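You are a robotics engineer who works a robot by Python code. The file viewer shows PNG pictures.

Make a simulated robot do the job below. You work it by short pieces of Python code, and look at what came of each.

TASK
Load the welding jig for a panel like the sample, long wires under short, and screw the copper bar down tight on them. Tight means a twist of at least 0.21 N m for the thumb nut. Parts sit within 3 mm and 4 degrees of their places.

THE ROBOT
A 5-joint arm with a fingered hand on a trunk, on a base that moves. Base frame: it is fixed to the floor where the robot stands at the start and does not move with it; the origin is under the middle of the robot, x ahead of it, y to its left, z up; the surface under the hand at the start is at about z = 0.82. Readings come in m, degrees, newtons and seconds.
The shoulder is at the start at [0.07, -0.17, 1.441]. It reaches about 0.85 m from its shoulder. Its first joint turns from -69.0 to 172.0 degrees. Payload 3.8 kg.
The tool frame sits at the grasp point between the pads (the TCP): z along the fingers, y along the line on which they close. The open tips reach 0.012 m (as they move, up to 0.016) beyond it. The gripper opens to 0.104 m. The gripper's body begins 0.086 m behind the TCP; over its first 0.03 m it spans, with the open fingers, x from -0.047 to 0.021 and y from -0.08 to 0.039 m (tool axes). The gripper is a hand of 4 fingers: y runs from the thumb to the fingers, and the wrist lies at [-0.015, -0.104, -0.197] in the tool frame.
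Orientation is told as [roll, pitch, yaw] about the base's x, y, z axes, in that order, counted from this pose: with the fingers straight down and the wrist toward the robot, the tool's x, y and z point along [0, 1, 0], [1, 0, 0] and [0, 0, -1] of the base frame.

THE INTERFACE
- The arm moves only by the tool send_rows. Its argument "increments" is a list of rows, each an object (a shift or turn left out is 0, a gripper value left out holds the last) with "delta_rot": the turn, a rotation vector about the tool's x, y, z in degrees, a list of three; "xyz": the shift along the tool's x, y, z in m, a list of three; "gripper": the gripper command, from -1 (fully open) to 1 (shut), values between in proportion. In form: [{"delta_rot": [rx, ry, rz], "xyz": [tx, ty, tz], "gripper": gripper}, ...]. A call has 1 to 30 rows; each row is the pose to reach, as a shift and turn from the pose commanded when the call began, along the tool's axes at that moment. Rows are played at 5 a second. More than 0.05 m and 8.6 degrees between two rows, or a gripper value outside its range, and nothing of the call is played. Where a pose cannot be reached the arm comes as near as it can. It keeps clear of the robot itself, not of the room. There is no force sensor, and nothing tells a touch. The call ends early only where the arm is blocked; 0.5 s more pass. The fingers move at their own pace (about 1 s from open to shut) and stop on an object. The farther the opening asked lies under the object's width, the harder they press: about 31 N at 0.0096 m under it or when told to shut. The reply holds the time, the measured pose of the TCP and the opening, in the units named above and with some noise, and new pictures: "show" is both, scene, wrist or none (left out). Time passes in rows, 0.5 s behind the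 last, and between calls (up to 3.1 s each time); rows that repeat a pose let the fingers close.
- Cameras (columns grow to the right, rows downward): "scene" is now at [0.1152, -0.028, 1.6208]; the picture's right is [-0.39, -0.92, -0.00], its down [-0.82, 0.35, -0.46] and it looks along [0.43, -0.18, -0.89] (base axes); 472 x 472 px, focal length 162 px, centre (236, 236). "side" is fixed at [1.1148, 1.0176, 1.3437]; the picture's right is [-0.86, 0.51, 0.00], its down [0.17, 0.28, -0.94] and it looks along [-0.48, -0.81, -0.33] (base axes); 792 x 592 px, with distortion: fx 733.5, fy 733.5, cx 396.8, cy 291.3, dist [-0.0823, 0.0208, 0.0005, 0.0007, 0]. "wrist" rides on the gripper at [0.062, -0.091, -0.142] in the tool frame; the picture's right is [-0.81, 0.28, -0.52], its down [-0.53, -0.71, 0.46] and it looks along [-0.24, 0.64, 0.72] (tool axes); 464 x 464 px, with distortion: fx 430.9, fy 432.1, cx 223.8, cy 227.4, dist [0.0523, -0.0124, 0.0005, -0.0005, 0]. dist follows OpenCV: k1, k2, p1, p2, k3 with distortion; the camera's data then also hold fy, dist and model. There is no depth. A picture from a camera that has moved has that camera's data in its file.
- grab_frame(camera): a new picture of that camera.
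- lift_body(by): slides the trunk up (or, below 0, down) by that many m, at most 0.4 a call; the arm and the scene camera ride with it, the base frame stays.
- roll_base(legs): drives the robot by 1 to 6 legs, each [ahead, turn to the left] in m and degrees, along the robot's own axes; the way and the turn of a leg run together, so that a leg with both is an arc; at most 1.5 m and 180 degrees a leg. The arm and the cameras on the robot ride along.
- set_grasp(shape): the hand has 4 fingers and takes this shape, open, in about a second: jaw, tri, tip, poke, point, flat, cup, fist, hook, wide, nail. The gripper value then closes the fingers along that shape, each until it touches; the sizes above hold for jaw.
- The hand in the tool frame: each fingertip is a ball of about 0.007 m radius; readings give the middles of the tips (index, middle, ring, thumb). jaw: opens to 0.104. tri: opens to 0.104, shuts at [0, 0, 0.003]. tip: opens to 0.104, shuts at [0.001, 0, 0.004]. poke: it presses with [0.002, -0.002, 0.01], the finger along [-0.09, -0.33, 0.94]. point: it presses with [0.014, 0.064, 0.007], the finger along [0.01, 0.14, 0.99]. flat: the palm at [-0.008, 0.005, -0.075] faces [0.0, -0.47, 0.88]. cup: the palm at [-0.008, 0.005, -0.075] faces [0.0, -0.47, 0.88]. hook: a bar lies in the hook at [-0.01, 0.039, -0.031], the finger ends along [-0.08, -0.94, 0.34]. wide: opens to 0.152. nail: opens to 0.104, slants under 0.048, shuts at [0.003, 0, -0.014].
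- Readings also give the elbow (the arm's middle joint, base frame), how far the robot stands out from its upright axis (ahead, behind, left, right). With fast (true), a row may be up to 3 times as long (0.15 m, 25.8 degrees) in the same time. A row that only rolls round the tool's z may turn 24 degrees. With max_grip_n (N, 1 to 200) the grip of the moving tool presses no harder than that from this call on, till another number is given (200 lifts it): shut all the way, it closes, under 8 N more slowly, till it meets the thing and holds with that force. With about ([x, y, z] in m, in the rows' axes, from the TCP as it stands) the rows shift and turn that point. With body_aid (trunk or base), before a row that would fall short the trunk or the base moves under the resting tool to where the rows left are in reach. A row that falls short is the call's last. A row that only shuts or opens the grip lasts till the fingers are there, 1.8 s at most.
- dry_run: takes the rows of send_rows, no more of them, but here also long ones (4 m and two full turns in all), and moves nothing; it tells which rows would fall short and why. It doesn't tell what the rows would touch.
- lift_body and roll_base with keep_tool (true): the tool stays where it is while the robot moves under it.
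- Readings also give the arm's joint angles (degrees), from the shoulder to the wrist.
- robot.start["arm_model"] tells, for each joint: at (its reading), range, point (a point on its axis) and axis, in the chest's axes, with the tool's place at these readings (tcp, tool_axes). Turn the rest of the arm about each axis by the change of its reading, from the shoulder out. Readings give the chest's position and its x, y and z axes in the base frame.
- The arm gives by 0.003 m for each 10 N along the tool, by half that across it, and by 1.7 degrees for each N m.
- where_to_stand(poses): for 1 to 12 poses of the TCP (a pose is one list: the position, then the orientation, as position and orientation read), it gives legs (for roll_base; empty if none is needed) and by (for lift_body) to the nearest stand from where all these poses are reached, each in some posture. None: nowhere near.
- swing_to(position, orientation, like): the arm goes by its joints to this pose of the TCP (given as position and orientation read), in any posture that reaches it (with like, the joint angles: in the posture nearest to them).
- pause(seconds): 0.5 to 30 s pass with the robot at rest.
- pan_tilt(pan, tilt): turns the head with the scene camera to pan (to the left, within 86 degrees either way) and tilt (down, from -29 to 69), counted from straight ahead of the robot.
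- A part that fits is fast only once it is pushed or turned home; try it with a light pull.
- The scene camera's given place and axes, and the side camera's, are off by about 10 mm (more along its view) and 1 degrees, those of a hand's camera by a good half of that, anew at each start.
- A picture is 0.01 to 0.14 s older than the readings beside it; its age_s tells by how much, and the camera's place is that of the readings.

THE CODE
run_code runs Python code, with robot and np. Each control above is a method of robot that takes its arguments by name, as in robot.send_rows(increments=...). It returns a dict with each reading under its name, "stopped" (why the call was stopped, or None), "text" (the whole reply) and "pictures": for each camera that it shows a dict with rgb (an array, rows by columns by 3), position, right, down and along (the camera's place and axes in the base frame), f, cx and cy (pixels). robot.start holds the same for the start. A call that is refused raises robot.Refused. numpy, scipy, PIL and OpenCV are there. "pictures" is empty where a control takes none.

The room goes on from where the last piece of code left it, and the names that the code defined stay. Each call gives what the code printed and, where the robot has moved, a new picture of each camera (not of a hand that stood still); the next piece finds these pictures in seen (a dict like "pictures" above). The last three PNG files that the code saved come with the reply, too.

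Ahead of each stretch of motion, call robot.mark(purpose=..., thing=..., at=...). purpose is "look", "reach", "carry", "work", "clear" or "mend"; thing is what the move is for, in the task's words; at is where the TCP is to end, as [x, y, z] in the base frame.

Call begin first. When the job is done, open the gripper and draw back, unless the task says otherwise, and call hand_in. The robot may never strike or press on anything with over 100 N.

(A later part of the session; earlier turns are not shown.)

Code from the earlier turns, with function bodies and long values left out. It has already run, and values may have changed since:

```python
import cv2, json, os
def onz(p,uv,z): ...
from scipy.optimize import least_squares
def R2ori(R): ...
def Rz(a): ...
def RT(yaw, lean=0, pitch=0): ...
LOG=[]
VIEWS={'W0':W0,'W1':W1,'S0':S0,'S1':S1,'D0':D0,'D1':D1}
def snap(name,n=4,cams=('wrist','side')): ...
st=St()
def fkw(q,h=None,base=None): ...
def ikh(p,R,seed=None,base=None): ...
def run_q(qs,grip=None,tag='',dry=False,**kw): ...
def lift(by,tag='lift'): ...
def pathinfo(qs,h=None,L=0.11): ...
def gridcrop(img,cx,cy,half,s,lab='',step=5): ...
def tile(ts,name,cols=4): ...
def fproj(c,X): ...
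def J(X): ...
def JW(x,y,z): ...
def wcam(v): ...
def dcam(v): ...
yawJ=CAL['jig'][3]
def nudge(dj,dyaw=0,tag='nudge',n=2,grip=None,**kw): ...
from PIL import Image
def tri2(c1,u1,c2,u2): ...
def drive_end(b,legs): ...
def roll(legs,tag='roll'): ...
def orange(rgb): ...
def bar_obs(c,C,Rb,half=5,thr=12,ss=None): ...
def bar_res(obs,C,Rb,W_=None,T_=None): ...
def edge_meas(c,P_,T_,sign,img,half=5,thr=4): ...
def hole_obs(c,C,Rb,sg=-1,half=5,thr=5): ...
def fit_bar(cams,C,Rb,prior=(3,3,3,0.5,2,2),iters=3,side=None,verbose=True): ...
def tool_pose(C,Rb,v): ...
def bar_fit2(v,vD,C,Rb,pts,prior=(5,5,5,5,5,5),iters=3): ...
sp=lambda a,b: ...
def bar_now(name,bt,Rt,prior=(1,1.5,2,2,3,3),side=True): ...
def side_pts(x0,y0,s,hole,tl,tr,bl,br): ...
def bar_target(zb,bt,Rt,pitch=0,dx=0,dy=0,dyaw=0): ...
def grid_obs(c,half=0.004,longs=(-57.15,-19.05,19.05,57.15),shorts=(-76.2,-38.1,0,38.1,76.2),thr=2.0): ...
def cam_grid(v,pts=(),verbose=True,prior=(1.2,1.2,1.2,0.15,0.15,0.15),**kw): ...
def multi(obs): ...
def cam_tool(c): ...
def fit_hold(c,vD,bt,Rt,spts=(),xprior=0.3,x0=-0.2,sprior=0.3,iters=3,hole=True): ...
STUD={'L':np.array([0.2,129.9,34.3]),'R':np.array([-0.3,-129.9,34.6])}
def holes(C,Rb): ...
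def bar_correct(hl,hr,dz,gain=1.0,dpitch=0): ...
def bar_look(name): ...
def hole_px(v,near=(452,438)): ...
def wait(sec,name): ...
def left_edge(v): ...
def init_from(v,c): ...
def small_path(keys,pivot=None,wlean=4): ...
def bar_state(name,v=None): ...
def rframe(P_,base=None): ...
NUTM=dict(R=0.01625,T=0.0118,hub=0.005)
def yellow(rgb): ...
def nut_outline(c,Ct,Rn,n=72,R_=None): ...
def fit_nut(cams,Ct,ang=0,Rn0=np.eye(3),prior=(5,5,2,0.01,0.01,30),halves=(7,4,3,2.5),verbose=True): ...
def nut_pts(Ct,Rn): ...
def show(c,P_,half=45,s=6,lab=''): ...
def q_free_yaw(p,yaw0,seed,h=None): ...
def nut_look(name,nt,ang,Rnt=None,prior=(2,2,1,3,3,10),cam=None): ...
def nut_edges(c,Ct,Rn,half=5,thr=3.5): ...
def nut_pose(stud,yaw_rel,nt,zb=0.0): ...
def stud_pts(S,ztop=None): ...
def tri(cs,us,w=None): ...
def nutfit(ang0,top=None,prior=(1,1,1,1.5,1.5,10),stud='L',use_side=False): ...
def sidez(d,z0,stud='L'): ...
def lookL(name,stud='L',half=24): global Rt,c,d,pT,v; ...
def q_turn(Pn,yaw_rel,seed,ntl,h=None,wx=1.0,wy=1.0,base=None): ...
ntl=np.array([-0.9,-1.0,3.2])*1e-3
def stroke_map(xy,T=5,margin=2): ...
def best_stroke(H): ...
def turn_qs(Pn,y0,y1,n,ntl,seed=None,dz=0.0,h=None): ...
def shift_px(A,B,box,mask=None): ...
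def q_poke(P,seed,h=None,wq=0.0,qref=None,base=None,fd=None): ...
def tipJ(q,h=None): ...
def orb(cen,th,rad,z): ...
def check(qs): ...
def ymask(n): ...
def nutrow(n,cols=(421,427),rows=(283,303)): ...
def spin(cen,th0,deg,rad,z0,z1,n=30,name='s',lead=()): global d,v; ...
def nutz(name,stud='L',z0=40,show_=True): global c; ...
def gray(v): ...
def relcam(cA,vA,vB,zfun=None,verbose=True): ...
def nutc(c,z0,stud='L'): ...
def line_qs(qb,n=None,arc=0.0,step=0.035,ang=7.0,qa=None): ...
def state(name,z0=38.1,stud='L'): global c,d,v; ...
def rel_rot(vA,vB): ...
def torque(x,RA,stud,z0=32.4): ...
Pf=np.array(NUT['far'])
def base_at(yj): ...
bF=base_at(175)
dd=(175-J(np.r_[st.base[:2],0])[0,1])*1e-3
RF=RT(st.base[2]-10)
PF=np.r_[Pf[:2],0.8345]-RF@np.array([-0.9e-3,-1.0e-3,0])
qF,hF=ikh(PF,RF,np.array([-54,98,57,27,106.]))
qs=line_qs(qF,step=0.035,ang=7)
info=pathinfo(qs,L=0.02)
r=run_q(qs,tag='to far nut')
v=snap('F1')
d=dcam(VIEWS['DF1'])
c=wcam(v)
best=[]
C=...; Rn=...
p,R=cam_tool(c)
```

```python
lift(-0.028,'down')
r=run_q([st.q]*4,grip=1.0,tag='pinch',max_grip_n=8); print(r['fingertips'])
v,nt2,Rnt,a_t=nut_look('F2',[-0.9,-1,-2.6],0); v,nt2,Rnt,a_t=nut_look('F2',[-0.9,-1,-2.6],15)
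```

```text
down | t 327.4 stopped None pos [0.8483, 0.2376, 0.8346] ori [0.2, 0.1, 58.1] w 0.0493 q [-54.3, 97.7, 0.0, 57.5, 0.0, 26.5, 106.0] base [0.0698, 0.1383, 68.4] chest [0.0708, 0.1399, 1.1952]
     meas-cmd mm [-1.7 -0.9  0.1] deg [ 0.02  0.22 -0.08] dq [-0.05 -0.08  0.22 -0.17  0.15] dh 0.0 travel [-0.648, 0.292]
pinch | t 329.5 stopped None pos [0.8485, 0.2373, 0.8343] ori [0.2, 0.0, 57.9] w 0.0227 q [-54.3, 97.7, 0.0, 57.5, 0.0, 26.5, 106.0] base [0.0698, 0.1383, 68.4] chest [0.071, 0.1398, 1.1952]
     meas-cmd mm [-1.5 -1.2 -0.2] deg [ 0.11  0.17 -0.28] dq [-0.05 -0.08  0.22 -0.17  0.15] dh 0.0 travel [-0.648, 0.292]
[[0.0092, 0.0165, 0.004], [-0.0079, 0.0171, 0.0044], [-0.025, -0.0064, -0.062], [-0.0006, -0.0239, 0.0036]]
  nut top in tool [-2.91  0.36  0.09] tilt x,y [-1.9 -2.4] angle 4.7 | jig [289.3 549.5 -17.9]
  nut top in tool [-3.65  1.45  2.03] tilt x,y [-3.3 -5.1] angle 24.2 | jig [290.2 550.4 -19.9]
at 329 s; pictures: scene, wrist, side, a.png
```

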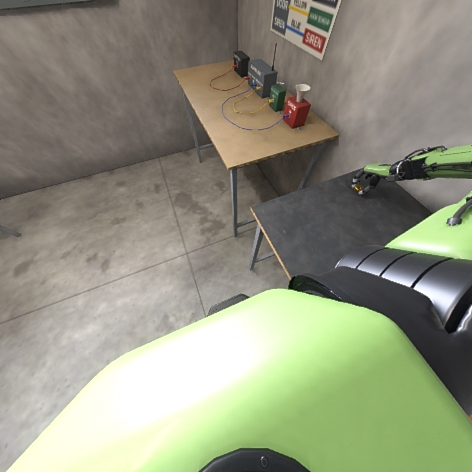

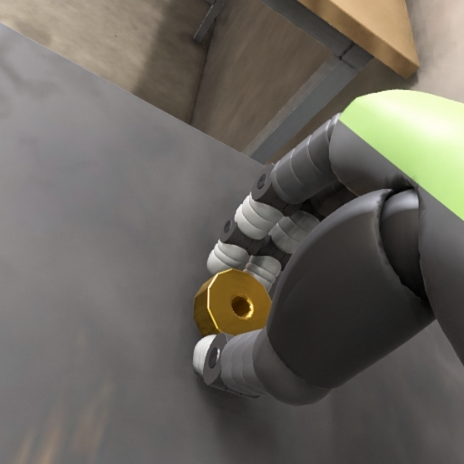

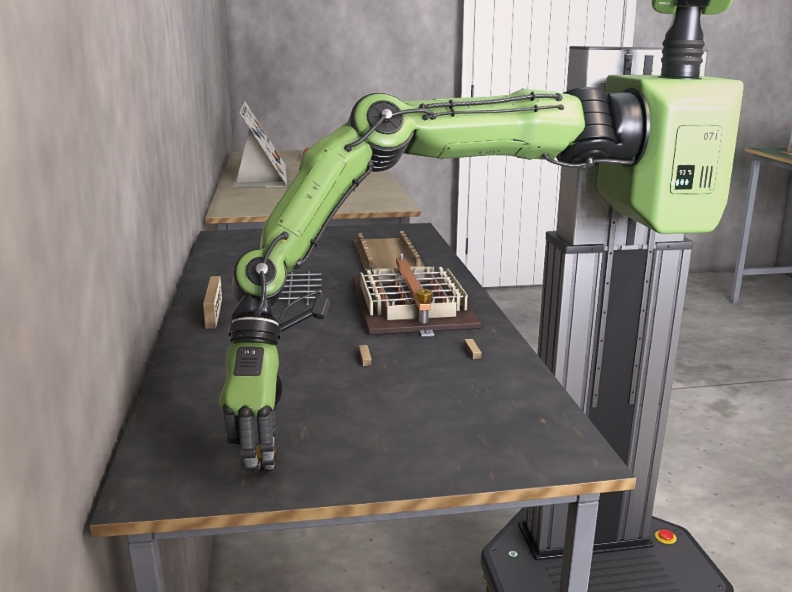

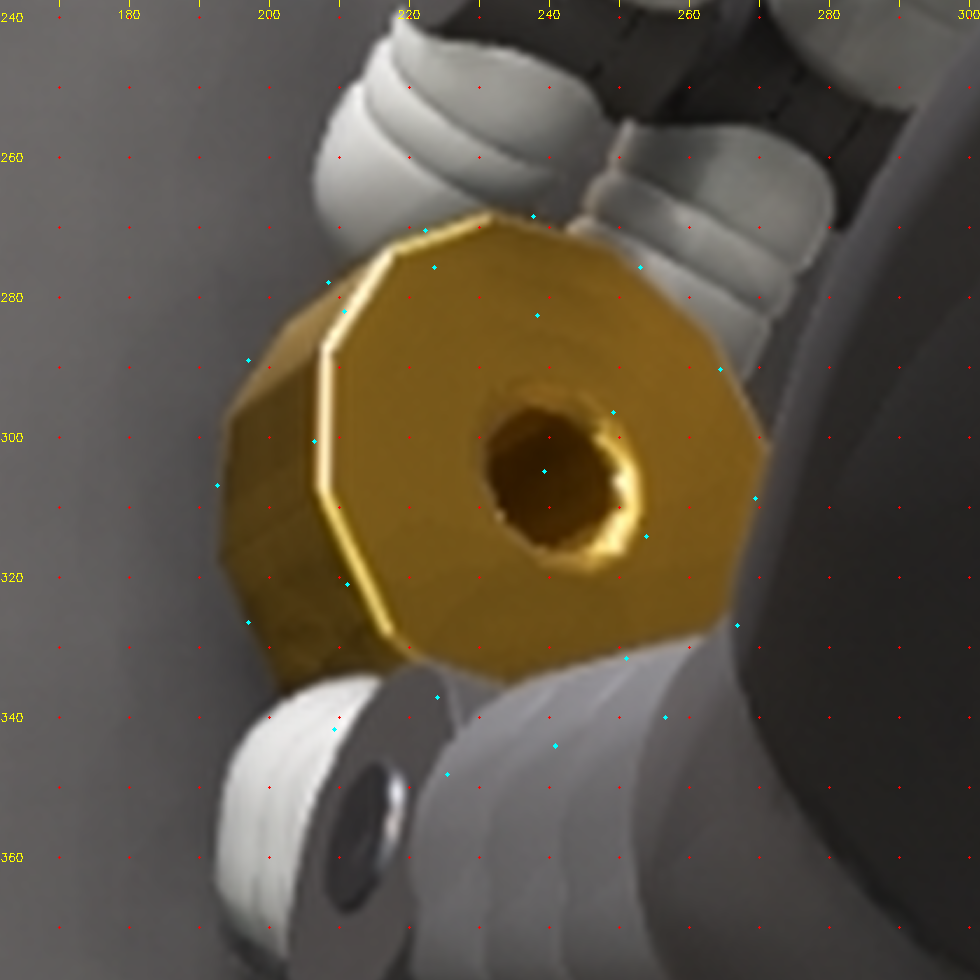

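```python
d=dcam(VIEWS['DL21'])
for u in [(634,478),(92,525),(431,224),(200,232)]: print('table corner',u,J(onz(d,[u],0.82)).round(0))
print([k for k in VIEWS if k[0]=='S'])
b=VIEWS['DL21']['st']['robot x, y, heading']; Rb=Rz(b[2])
pts=[np.r_[b[:2],0]+Rb@np.array([x,y,z]) for x in(-0.272,0,0.272) for y in(-0.309,-0.25,0.25,0.309) for z in (0.0,0.15)]
im=d['rgb'].astype(np.uint8).copy(); s=3; x0,y0=400,400; im=cv2.resize(im[y0:592,x0:700],None,fx=s,fy=s,interpolation=cv2.INTER_CUBIC)
for P,(x,y,z) in zip(pts,[(x,y,z) for x in(-0.272,0,0.272) for y in(-0.309,-0.25,0.25,0.309) for z in (0.0,0.15)]):
    u=(fproj(d,[P])[0]-[x0,y0]+.5)*s; cv2.circle(im,tuple(u.astype(int)),3,(255,0,0) if z==0 else (0,255,255),-1); cv2.putText(im,'%.2f,%.2f'%(x,y),tuple(u.astype(int)),0,.35,(255,255,0),1)
Image.fromarray(im).save('a.png')
S0=robot.start['pictures']['scene']; Image.fromarray(S0['rgb'].astype(np.uint8)).resize((944,944)).save('b.png')
Image.fromarray(robot.start['pictures']['side']['rgb'].astype(np.uint8)).save('c.png') if 'side' in robot.start['pictures'] else None
print(robot.start['stands out'])
```

```text
table corner (634, 478) [[-166.  655.  -32.]]
table corner (92, 525) [[475. 658. -32.]]
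table corner (431, 224) [[-168. -638.  -32.]]
table corner (200, 232) [[ 479. -635.  -32.]]
['S0', 'S1']
[0.424, 0.272, 0.309, 0.575]
at 329 s; pictures: a.png, b.png, c.png
```

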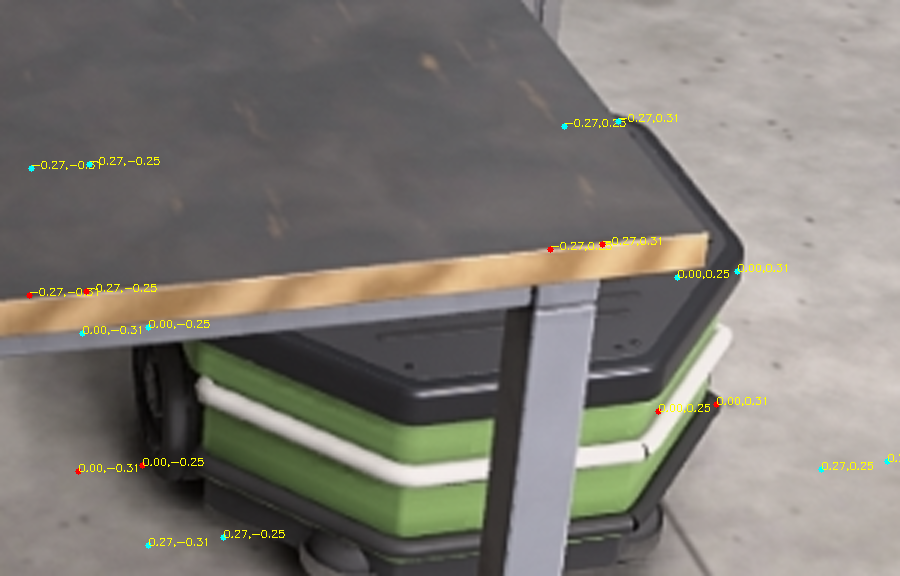

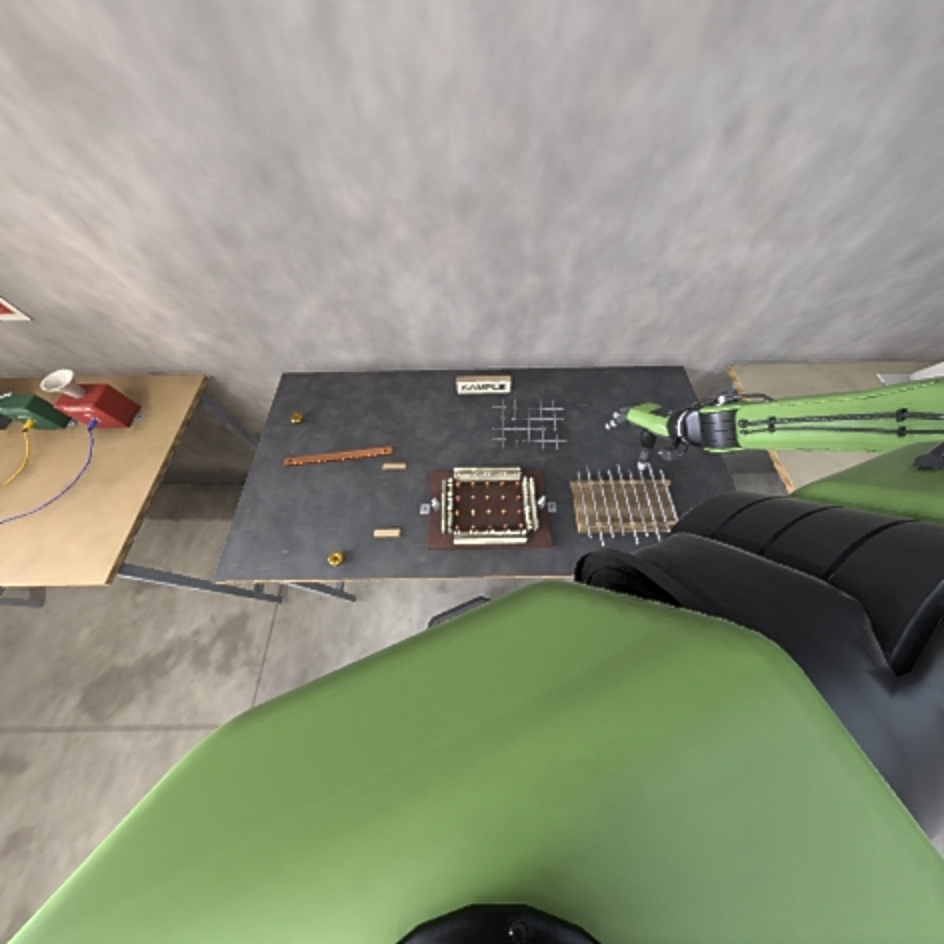

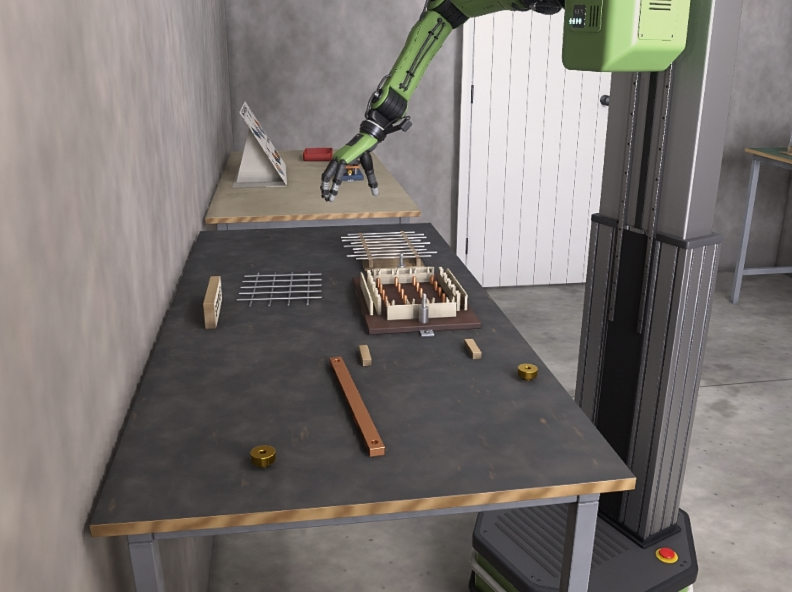

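```python
def arc_end(b,L,deg):
    th=np.radians(b[2]); dt=np.radians(deg); ch=L*(np.sinc(dt/2/np.pi)); return np.r_[b[:2]+ch*np.array([np.cos(th+dt/2),np.sin(th+dt/2)]),b[2]+deg]
leg=(-0.618,-7.7); bR=arc_end(st.base,*leg); print(J(np.r_[bR[:2],0])[0,:2],bR[2]-yawJ-90,rframe(JW(*STUD['R']),bR))
NH=18; nt=np.array([-1.3,-1.6,-2.6])
for yr in (95,90,85,80):
    R=RT(bR[2]+yr); P=JW(*(np.array(STUD['R'])+[0,0,NH-9]))-R@(nt*1e-3); qR,hR=ikh(P,R,np.array([-64,117,88,43,37.]),base=bR); o=[]; q_=qR
    for y in range(yr,45,-10):
        q_,e,pe=q_turn(P+R@ntl,y,q_,ntl,hR,base=bR); o.append((y,round(float(e[0]),1),round(float(e[1]),1)))
    print(yr,round(hR,4),qR.round(1),o)
```

```text
[-445.1974 -439.6796] -8.053231930367986 [ 0.3691 -0.3971]
95 1.2819 [-65.1 122.6  85.6  49.8  36.1] [(95, -0.0, 0.0), (85, -0.2, 0.1), (75, -1.3, 0.8), (65, -2.8, 2.7), (55, -4.1, 5.9)]
90 1.2818 [-63.6 120.5  87.   47.3  39.5] [(90, -0.0, 0.0), (80, -0.7, 0.4), (70, -2.0, 1.6), (60, -3.5, 4.1), (50, -4.5, 8.0)]
85 1.2828 [-62.3 118.4  88.4  44.6  42.7] [(85, -0.0, 0.0), (75, -1.0, 0.7), (65, -2.6, 2.5), (55, -3.9, 5.6)]
80 1.2846 [-61.2 116.3  89.8  41.6  45.9] [(80, -0.0, 0.0), (70, -1.4, 1.1), (60, -2.9, 3.4), (50, -4.1, 7.2)]
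at 329 s; pictures: none, as the robot has not moved
```

```python
YR0=88; R=RT(bR[2]+YR0); P=JW(*(np.array(STUD['R'])+[0,0,NH-9]))-R@(nt*1e-3); qR,hR=ikh(P,R,np.array([-64,117,88,43,37.]),base=bR)
robot.mark(purpose='carry',thing='thumb nut',at=[float(x) for x in P])
lift(hR+0.054-st.h,'lift nut')
qs=line_qs(qR,step=0.035,ang=6.5); info=pathinfo(qs,L=0.02); print(info[:,[2,5,6,7]].round(3)); check(qs)
r=run_q(qs,tag='draw in'); print([l for l in r['text'].split('\n') if 'reach' in l])
v=snap('F3'); Image.fromarray(gridcrop(v['rgb'],232,305,70,6,step=10)).save('a.png')
```

```text
lift nut | t 331.7 stopped None pos [0.8488, 0.2381, 0.9739] ori [0.3, 0.1, 58.1] w 0.023 q [-54.3, 97.7, 0.0, 57.6, 0.0, 26.5, 106.0] base [0.0698, 0.1383, 68.4] chest [0.073, 0.1397, 1.3363]
     meas-cmd mm [-1.2 -0.4 -1.5] deg [ 0.07  0.31 -0.08] dq [-0.05 -0.08  0.32 -0.17  0.15] dh 0.0002 travel [-0.789, 0.151]
[[  0.975   0.428   0.567  60.716]
 [  0.974   0.925   1.188  63.8  ]
 [  0.973   1.484   1.821  67.423]
 [  0.971   2.094   2.417  71.561]
 [  0.97    2.739   2.925  76.178]
 [  0.968   3.391   3.3    81.222]
 [  0.967   4.016   3.504  86.628]
 [  0.965   4.567   3.519  92.32 ]
 [  0.963   4.997   3.345  98.214]
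 [  0.961   5.263   3.004 104.223]
 [  0.959   5.333   2.536 110.258]
 [  0.958   5.192   1.997 116.237]
 [  0.956   4.85    1.448 122.078]
 [  0.954   4.335   0.944 127.706]
 [  0.953   3.696   0.526 133.052]
 [  0.951   2.988   0.218 138.053]
 [  0.95    2.266   0.023 142.651]
 [  0.949   1.579  -0.072 146.796]
 [  0.948   0.961  -0.09  150.451]
 [  0.947   0.431  -0.058 153.584]
 [  0.947   0.     -0.    156.181]]
  max step mm 18.5 deg 6.1 rows 21
   every row is in reach
draw in | t 336.7 stopped None pos [0.575, 0.3338, 0.9471] ori [0.1, -0.1, 156.2] w 0.0235 q [-63.2, 119.7, 0.0, 87.9, 0.0, 45.9, 40.9] base [0.0698, 0.1383, 68.4] chest [0.0719, 0.1398, 1.3384]
     meas-cmd mm [-1.3 -1.6  0.6] deg [-0.05  0.13  0.02] dq [-0.11  0.03  0.32 -0.34  0.1 ] dh 0.0023 travel [-0.789, 0.151]
[]
at 337 s; pictures: scene, wrist, side, a.png
```

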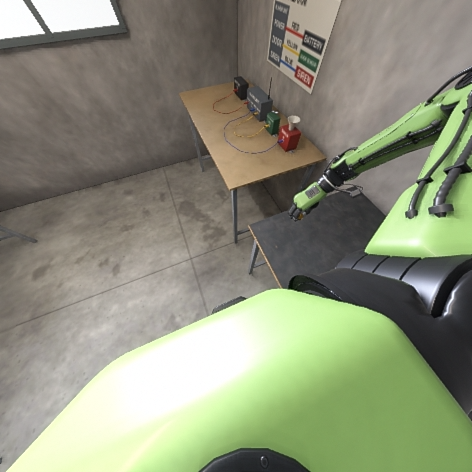

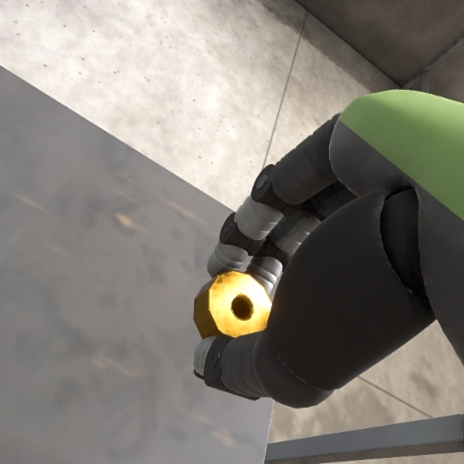

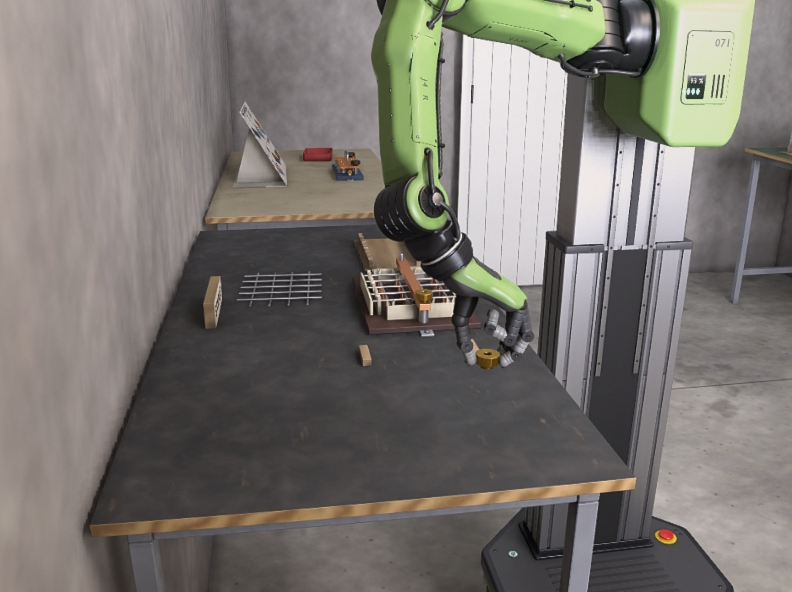

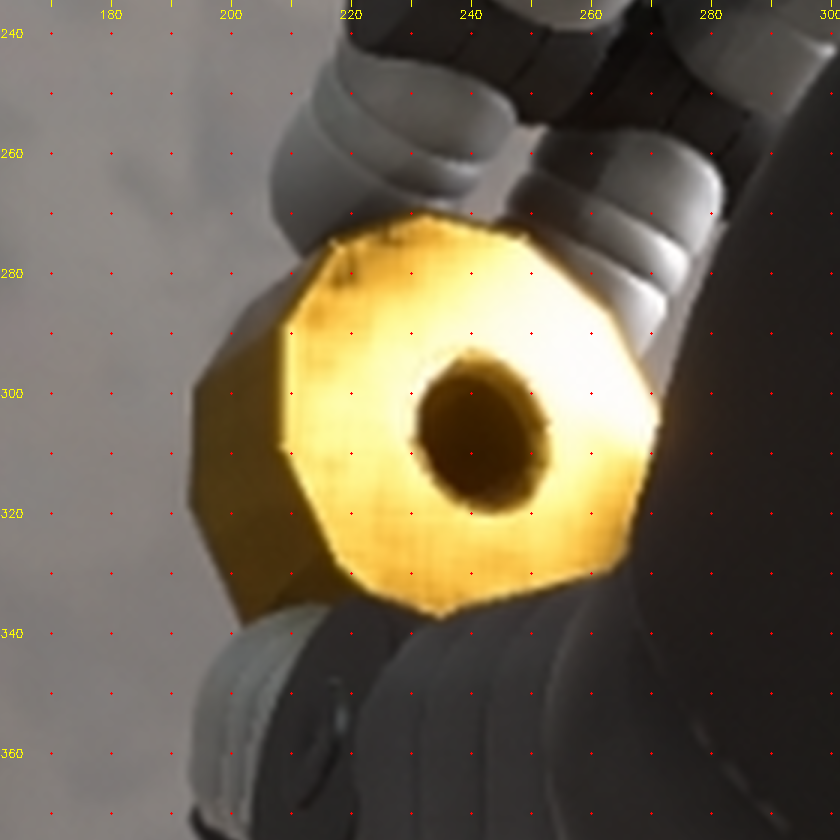

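```python
Image.fromarray(gridcrop(VIEWS['DF3']['rgb'],488,356,24,18)).save('c.png')
r=roll([leg]); print(r['stands out'],rframe(JW(*STUD['R'])))
v=snap('R0'); d=dcam(VIEWS['DR0']); c=cam_grid(v,prior=(2.5,2.5,1.2,0.15,0.15,0.25)); pT,Rt=cam_tool(c); print('tool by cam',J(pT).round(1),R2ori(Rt).round(2),'cmd',J(fkw(st.q)[0]).round(1))
S=JW(*STUD['R']); Cn=pT+Rt@(nt*1e-3)
Image.fromarray(show(c,stud_pts(STUD['R']),30,14)).save('a.png')
Image.fromarray(show(d,np.r_[nut_pts(Cn,np.eye(3)),[S]],30,14)).save('b.png')
```

```text
roll | t 340.1 stopped None pos [0.3293, -0.2893, 0.9477] ori [0.1, 0.0, 149.1] w 0.0235 q [-63.1, 119.7, 0.0, 87.9, 0.0, 45.9, 40.9] base [-0.1904, -0.4187, 61.1] chest [-0.1938, -0.4216, 1.3376]
  base [-0.1938 -0.4216 61.2103] jig [-441.9144 -444.7401] -7.32
   time: 340.1
[0.432, 0.272, 0.309, 0.563] [ 0.3686 -0.3979]
  cam [-0.37  1.   -1.51 -0.04 -0.05 -0.07] wires {('L', -57.15): 0.15, ('L', -19.05): 0.16, ('L', 19.05): -1.72, ('S', 38.1): 0.07, ('S', 76.2): -0.09} 61
tool by cam [[  -4.1 -129.4   94.4]] [  0.06   0.07 149.08] cmd [[  -2.8 -130.3   95. ]]
at 340 s; pictures: scene, wrist, side, c.png, a.png, b.png
```

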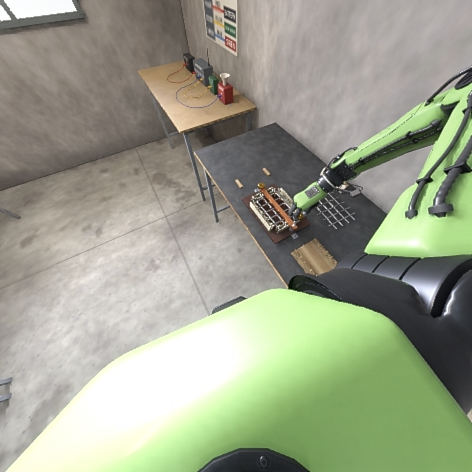

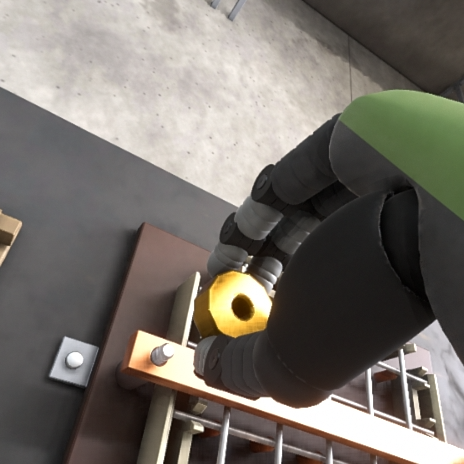

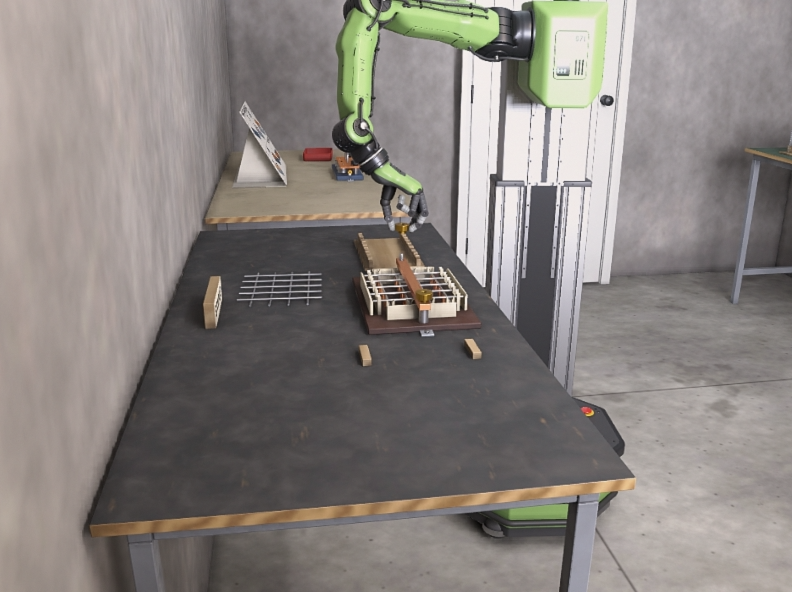

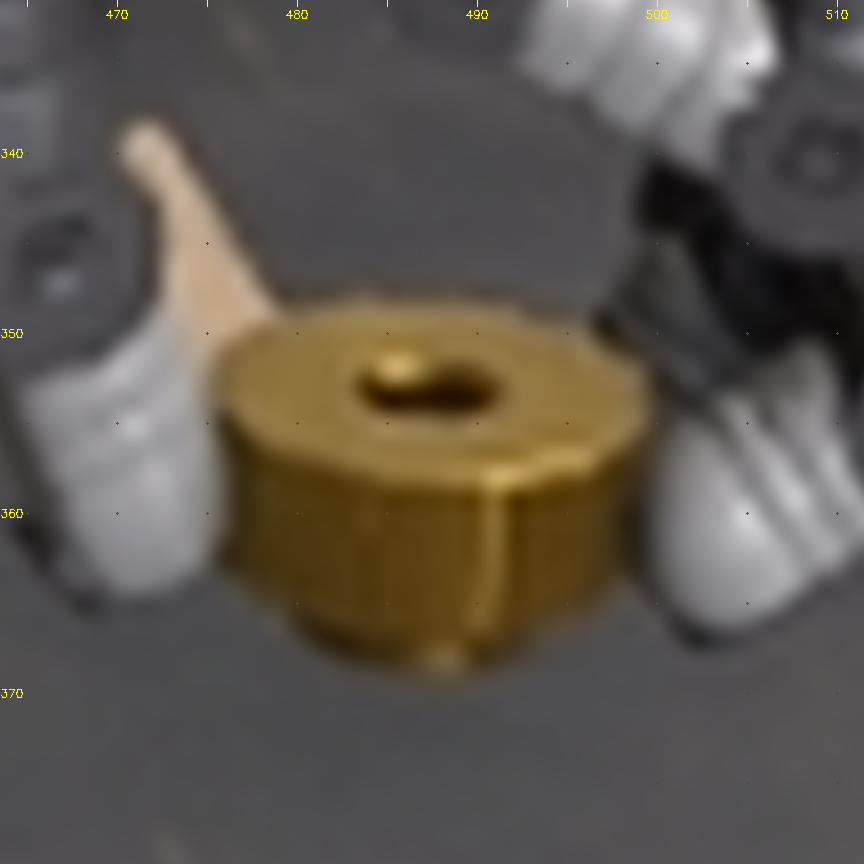

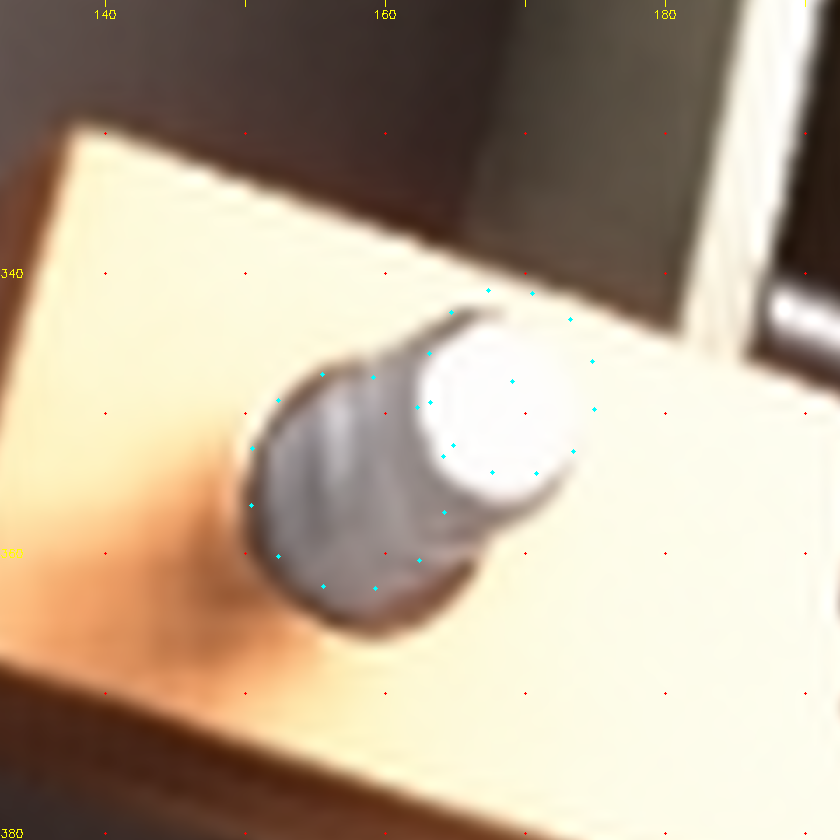

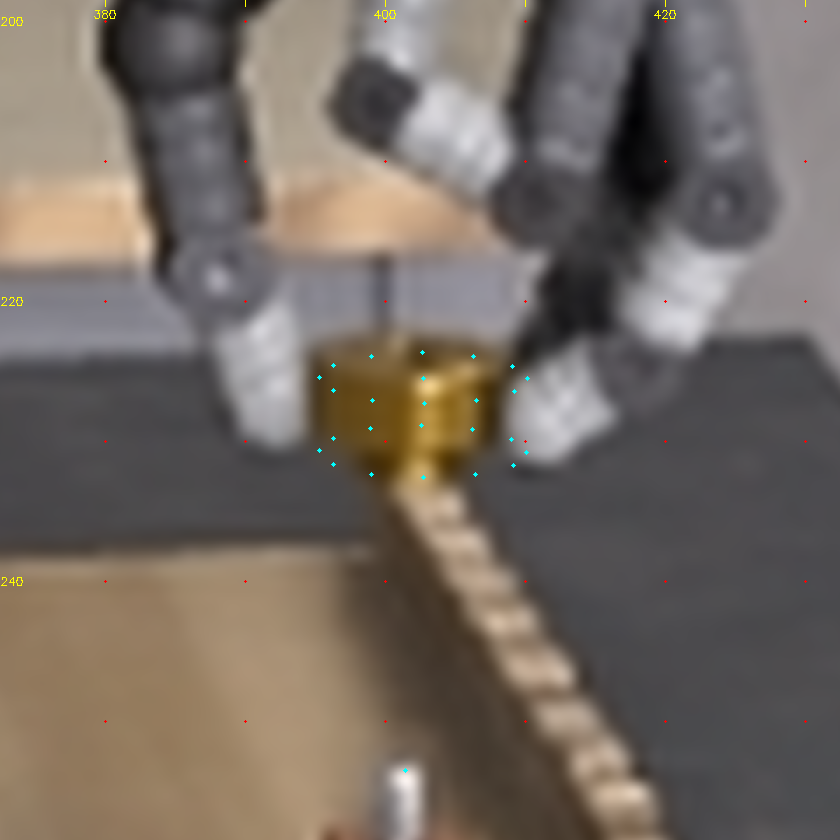

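```python
NUTM['R']=0.0159; NUTM['T']=0.012
vF=VIEWS['WF3']; cF=wcam(vF); dF=dcam(VIEWS['DF3']); pF,RF_=cam_tool(cF)
Pn,e=tri([cF,dF],[(241.8,306.7),(487.3,353.3)]); print('F3 nut in tool',(RF_.T@(Pn-pF)*1e3).round(2),e.round(2))
C,Rn,an=fit_nut([dF],Pn,0,prior=(1,1,1,4,4,0.01)); print('tilt by side cam (world x,y)',np.degrees(Rn[:2,2]).round(1))
v=VIEWS['WR0']
for c in (wcam(v),cam_grid(v,prior=(1.5,1.5,0.3,0.1,0.1,0.15))):
    pT,Rt=cam_tool(c)
    Ps,e=tri([c,d],[(168.0,349.8),(401.3,253.6)]); print('stud',J(Ps).round(2),e.round(2))
    Pn,e=tri([c,d],[(241.8,306.7),(401.9,224.0)]); print('nut',J(Pn).round(2),e.round(2),'in tool',(Rt.T@(Pn-pT)*1e3).round(2),'tool',J(pT).round(1))
    print('  stud on z',J(onz(c,[(168.0,349.8)],JW(0,0,34.4)[2])).round(2),'nut by tool z -2.8',J(onz(c,[(241.8,306.7)],pT[2]+0.0028)).round(2))
tile([gridcrop(v['rgb'],242,306,22,10),gridcrop(d['rgb'],402,227,11,20)],'a.png',2)
```

```text
F3 nut in tool [2666.94  703.66 1207.13] [ 27.1  -52.15   4.72  -3.37]
numpy/_core/fromnumeric.py:3860: RuntimeWarning: Mean of empty slice.
  return _methods._mean(a, axis=axis, dtype=dtype,
numpy/_core/_methods.py:144: RuntimeWarning: invalid value encountered in scalar divide
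  ret = ret.dtype.type(ret / rcount)
  nut [-1.1483 -1.8241 -0.254 ] [-0. -0.  0.  0. -0.  0.] n 0 med px nan
tilt by side cam (world x,y) [-0. -0.]
  cam [ 0.45 -0.34 -0.13 -0.06 -0.05 -0.03] wires {('L', -57.15): 0.34, ('L', -19.05): 0.09, ('L', 19.05): -2.08, ('S', 38.1): 0.04, ('S', 76.2): -0.03} 62
stud [[   0.17 -130.41   34.2 ]] [ 0.01 -0.03 -0.12  0.05]
nut [[  -0.81 -128.94  100.42]] [-0.01  0.02  0.11 -0.07] in tool [-2.   -2.88 -4.33] tool [[  -4.  -130.4   96.1]]
  stud on z [[   0.26 -130.49   34.4 ]] nut by tool z -2.8 [[  -1.69 -128.06   98.89]]
stud [[   0.75 -130.87   33.82]] [ 0.04 -0.09 -0.42  0.17]
nut [[  -0.3  -129.3   100.01]] [ 0.01 -0.03 -0.15  0.09] in tool [-2.06 -2.77 -4.2 ] tool [[  -3.4 -130.9   95.8]]
  stud on z [[   1.02 -131.1    34.4 ]] nut by tool z -2.8 [[  -1.08 -128.5    98.61]]
at 340 s; pictures: a.png
```

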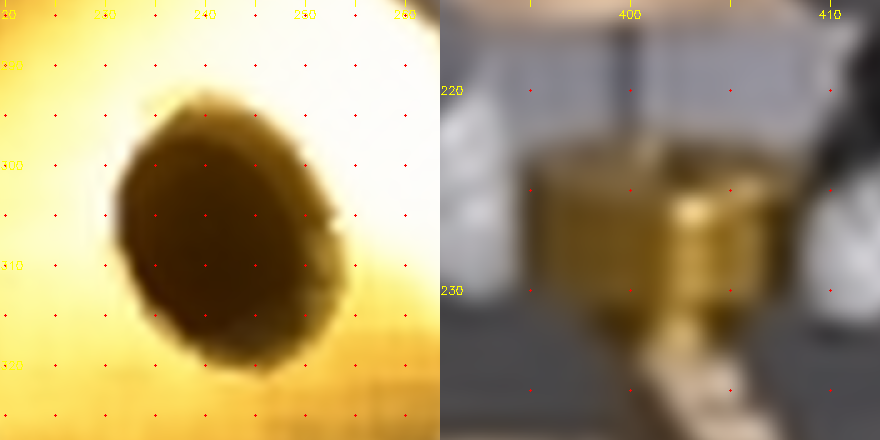

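```python
def tri(cs,us,P0=None):
    def f(P): return np.ravel([(fproj(c_,[P])[0]-np.array(u_)) for c_,u_ in zip(cs,us)])
    s=least_squares(f,tri2(cs[0],us[0],cs[1],us[1])[0],x_scale=1e-3); return s.x,s.fun
Pn,e=tri([cF,dF],[(241.8,306.7),(487.3,353.3)]); print('F3 nut in tool',(RF_.T@(Pn-pF)*1e3).round(2),e.round(2))
for a0 in (0,15):
    C,Rn,an=fit_nut([dF],Pn,a0,prior=(1,1,1,4,4,10)); print('tilt by side cam (jig x,y)',np.degrees(Rn[:2,2]@Rz(yawJ)[:2,:2]).round(1))
nt=np.array([-1.9,-2.7,-4.1])
print(nudge((0.8,-1.4),tag='centre',n=1))
lift(-0.0455,'lower nut')
v=snap('R1'); d=dcam(VIEWS['DR1']); c=wcam(v); pT,Rt=cam_tool(c); Cn=pT+Rt@(nt*1e-3); print('nut',J(Cn).round(2))
Image.fromarray(show(c,np.r_[nut_pts(Cn,np.eye(3)),stud_pts(STUD['R'])],70,7)).save('a.png')
Image.fromarray(show(d,np.r_[nut_pts(Cn,np.eye(3)),[S]],20,20)).save('b.png')
```

```text
F3 nut in tool [-3.24 -1.09 -1.73] [ 0.07 -0.13 -0.4   0.26]
  nut [0.5752 0.3362 0.9497] [-1.23  0.25  0.86 -0.36  0.34  1.92] n 45 med px 0.17
tilt by side cam (jig x,y) [0.2 0.5]
  nut [0.5754 0.3362 0.9497] [-1.11  0.24  0.86 -0.6   0.03 11.58] n 45 med px 0.19
tilt by side cam (jig x,y) [-0.2  0.6]
centre | t 341.2 stopped None pos [0.3315, -0.2897, 0.9454] ori [0.2, -0.1, 149.2] w 0.0235 q [-63.3, 119.5, 0.0, 87.7, 0.0, 46.0, 40.7] base [-0.1902, -0.4183, 61.2] chest [-0.1919, -0.4189, 1.3378]
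     meas-cmd mm [1.3 1.6 0.1] deg [-0.12  0.19 -0.01] dq [-0.02 -0.01  0.22 -0.25  0.13] dh 0.0017 travel [-0.79, 0.15]
-0.0012400493202258112
lower nut | t 342.4 stopped None pos [0.3313, -0.2894, 0.9013] ori [0.2, -0.1, 149.2] w 0.0235 q [-63.3, 119.5, 0.0, 87.6, 0.0, 46.2, 40.7] base [-0.1902, -0.4183, 61.2] chest [-0.1921, -0.4189, 1.2916]
     meas-cmd mm [1.1 1.9 1.5] deg [-0.12  0.19 -0.01] dq [-0.02 -0.01  0.12 -0.05  0.13] dh 0.001 travel [-0.745, 0.195]
nut [[   0.52 -127.71   53.39]]
at 342 s; pictures: scene, wrist, side, a.png, b.png
```

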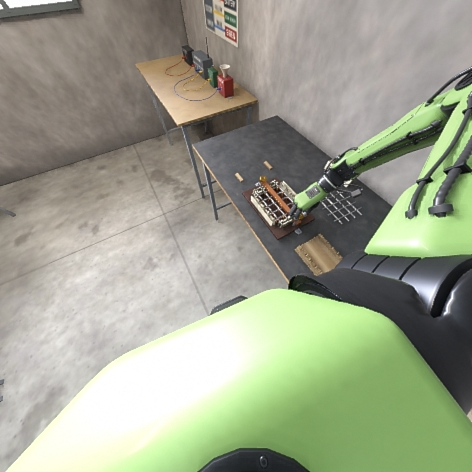

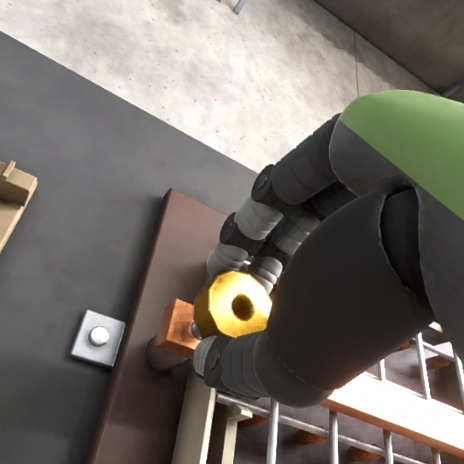

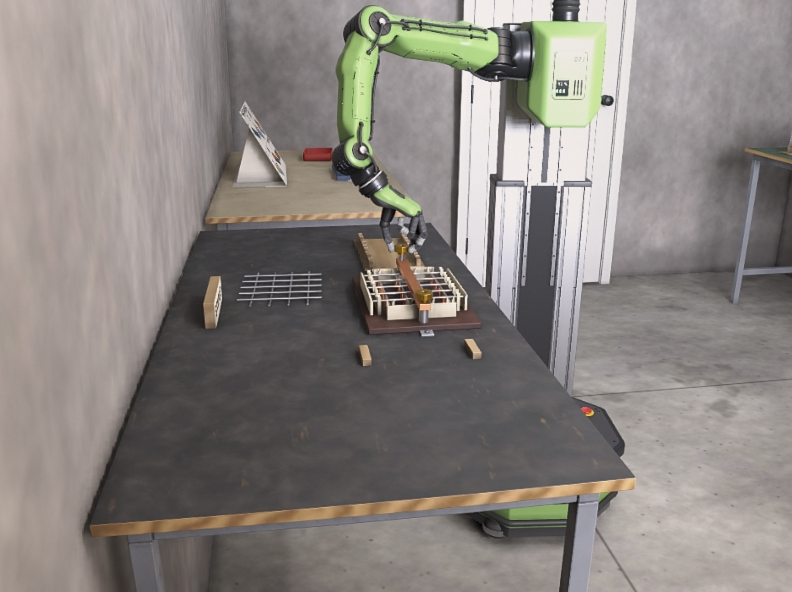

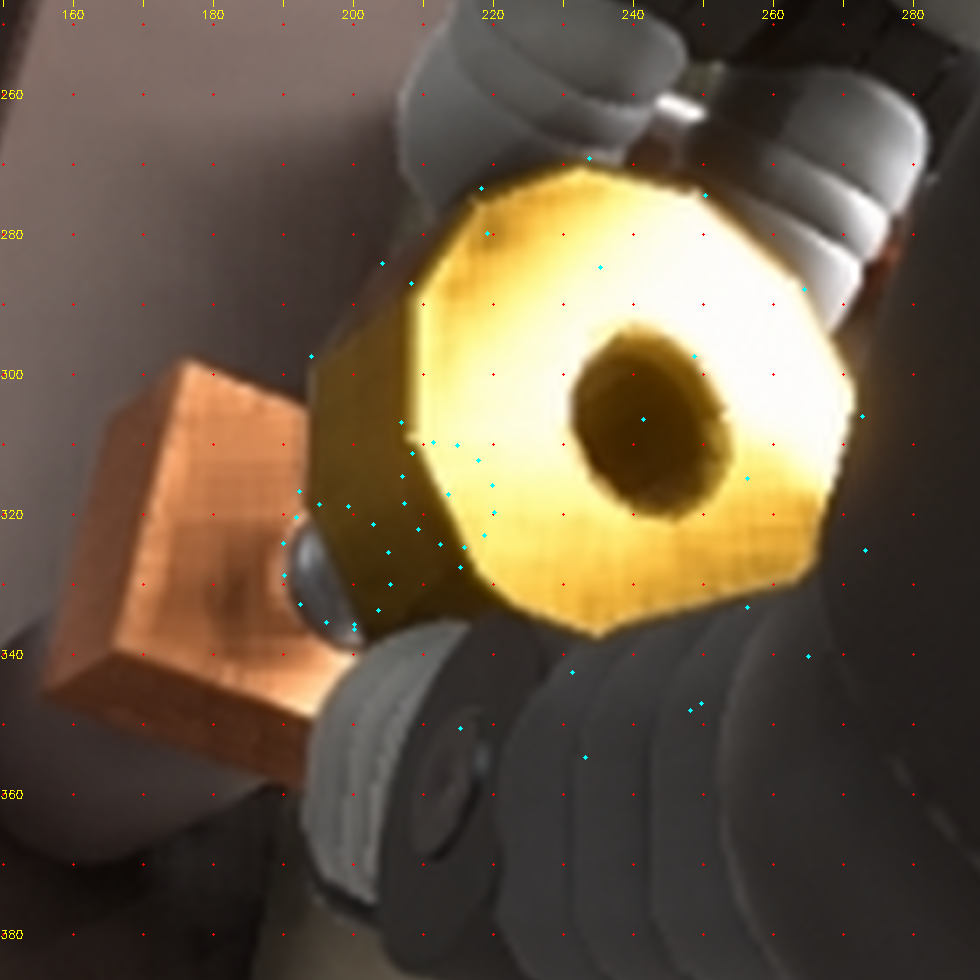

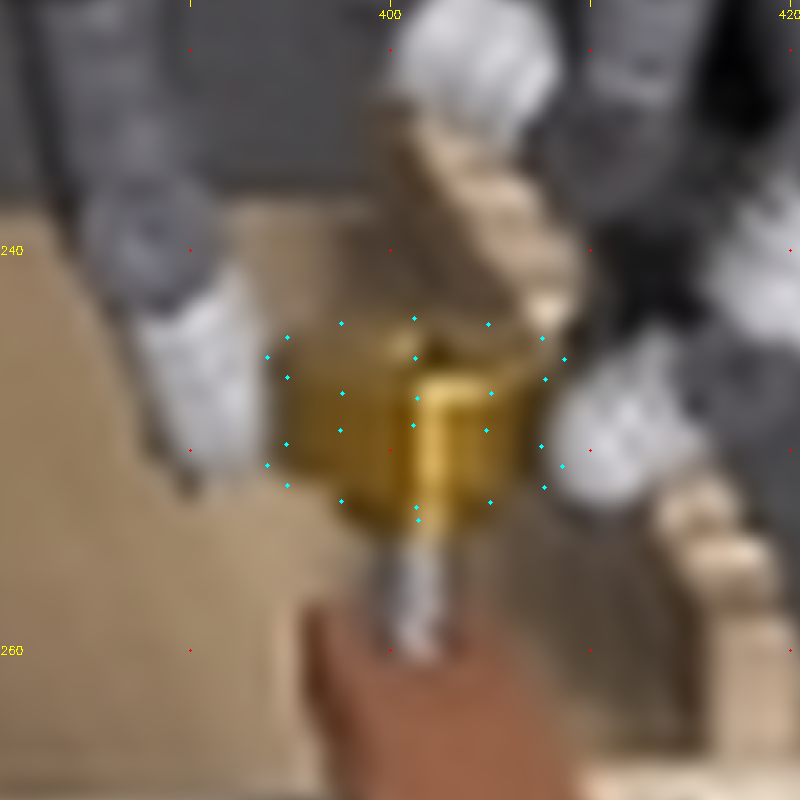

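```python
c0=wcam(VIEWS['WR0']); zb=JW(0,0,20)[2]
def corner(v,u):
    g=gray(v).astype(np.float32); return cv2.cornerSubPix(g,np.array([[u]],np.float32),(4,4),(-1,-1),(3,40,0.001))[0,0]
tile([gridcrop(VIEWS['WR0']['rgb'],145,350,30,8),gridcrop(VIEWS['WR1']['rgb'],180,322,30,8)],'a.png',2)
for vv,cc,us in ((VIEWS['WR0'],c0,[(137.8,329.5),(128.5,366.5),(74,360)]),(v,c,[(176.3,298.2),(165.8,339.2),(99,336)])):
    u2=[corner(vv,u) for u in us[:2]]; print(np.round(u2,1),J(onz(cc,u2,zb)).round(2).tolist(), J(onz(cc,[us[2]],0.828)).round(1))
Pn,e=tri([c,d],[(242.3,307.0),(401.2,245.1)]); print('nut',J(Pn).round(2),e.round(2))
```

```text
[[138.2 329.5]
 [127.9 366.3]] [[-10.28, -144.05, 20.0], [9.34, -144.08, 20.0]] [[   1.4 -163.   -23.5]]
[[176.3 297.9]
 [165.9 339.2]] [[-9.89, -143.03, 20.0], [9.95, -143.44, 20.0]] [[   2.  -162.2  -23.5]]
nut [[   0.96 -127.61   54.01]] [ 0.01 -0.02 -0.1   0.06]
at 342 s; pictures: a.png
```

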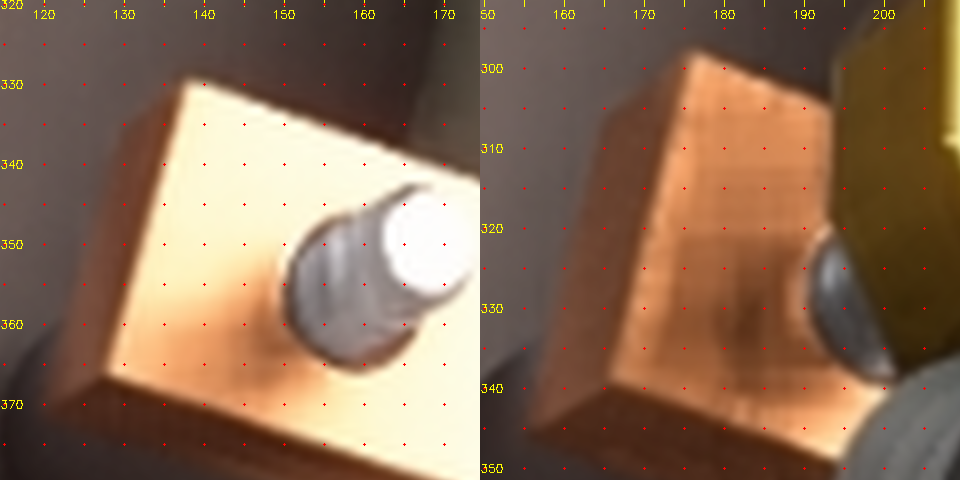

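```python
ims=[]
for S_ in (J(Pn)[0],np.array([0.67,-129.6,0])):
    th=np.linspace(0,2*np.pi,24,endpoint=False); ims.append(show(c,np.array([JW(S_[0]+4*np.cos(t),S_[1]+4*np.sin(t),20) for t in th]),16,14))
th=np.linspace(0,2*np.pi,24,endpoint=False); ims.append(show(c0,np.array([JW(0.17+4*np.cos(t),-130.41+4*np.sin(t),20) for t in th]),16,14))
tile(ims,'a.png',3)
```

```text
at 342 s; pictures: a.png
```

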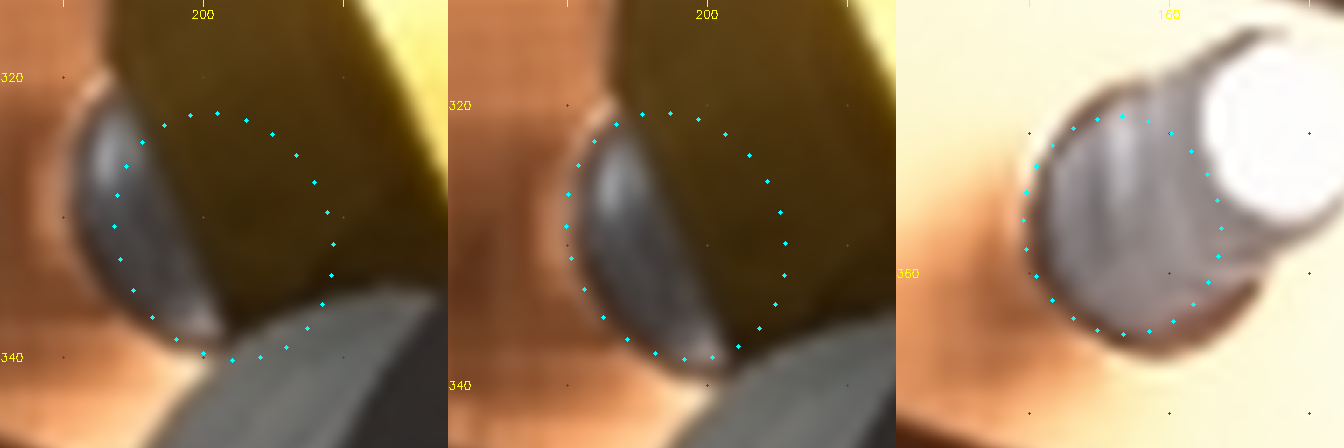

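```python
print(nudge((-0.2,-1.8),tag='centre',n=1))
lift(-0.007,'set nut')
v=snap('R2'); d=dcam(VIEWS['DR2']); c=wcam(v)
print('nut shift in side px',shift_px(VIEWS['DR1']['rgb'],np.roll(d['rgb'],-3,0),(396,244,407,252))+[0,3],'in wrist px',shift_px(VIEWS['WR1']['rgb'],v['rgb'],(226,288,258,324)))
tile([gridcrop(VIEWS['D'+n]['rgb'],402,252,15,15,n) for n in('R1','R2')],'b.png',2)
tile([gridcrop(VIEWS['W'+n]['rgb'],225,305,60,4,n,step=10) for n in('R1','R2')],'a.png',2)
```

```text
centre | t 342.9 stopped None pos [0.3296, -0.2908, 0.8994] ori [0.1, -0.2, 149.1] w 0.0235 q [-63.5, 119.3, 0.0, 87.8, 0.0, 46.0, 40.4] base [-0.1902, -0.4183, 61.2] chest [-0.1919, -0.4191, 1.2916]
     meas-cmd mm [0.3 2.1 1.3] deg [ 0.02  0.22 -0.11] dq [-0.03 -0.03  0.19 -0.03  0.07] dh 0.001 travel [-0.745, 0.195]
-0.001721345854845957
set nut | t 343.6 stopped None pos [0.3308, -0.2917, 0.8904] ori [0.1, -0.1, 149.1] w 0.0235 q [-63.6, 119.3, 0.0, 87.8, 0.0, 45.9, 40.4] base [-0.1902, -0.4183, 61.2] chest [-0.192, -0.4187, 1.2854]
     meas-cmd mm [ 1.5  1.2 -0.7] deg [-0.03  0.14 -0.11] dq [-0.13 -0.03  0.19 -0.13  0.07] dh 0.0018 travel [-0.738, 0.202]
nut shift in side px [-0.11  3.6 ] in wrist px [0.57 0.82]
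at 344 s; pictures: scene, wrist, side, b.png, a.png
```

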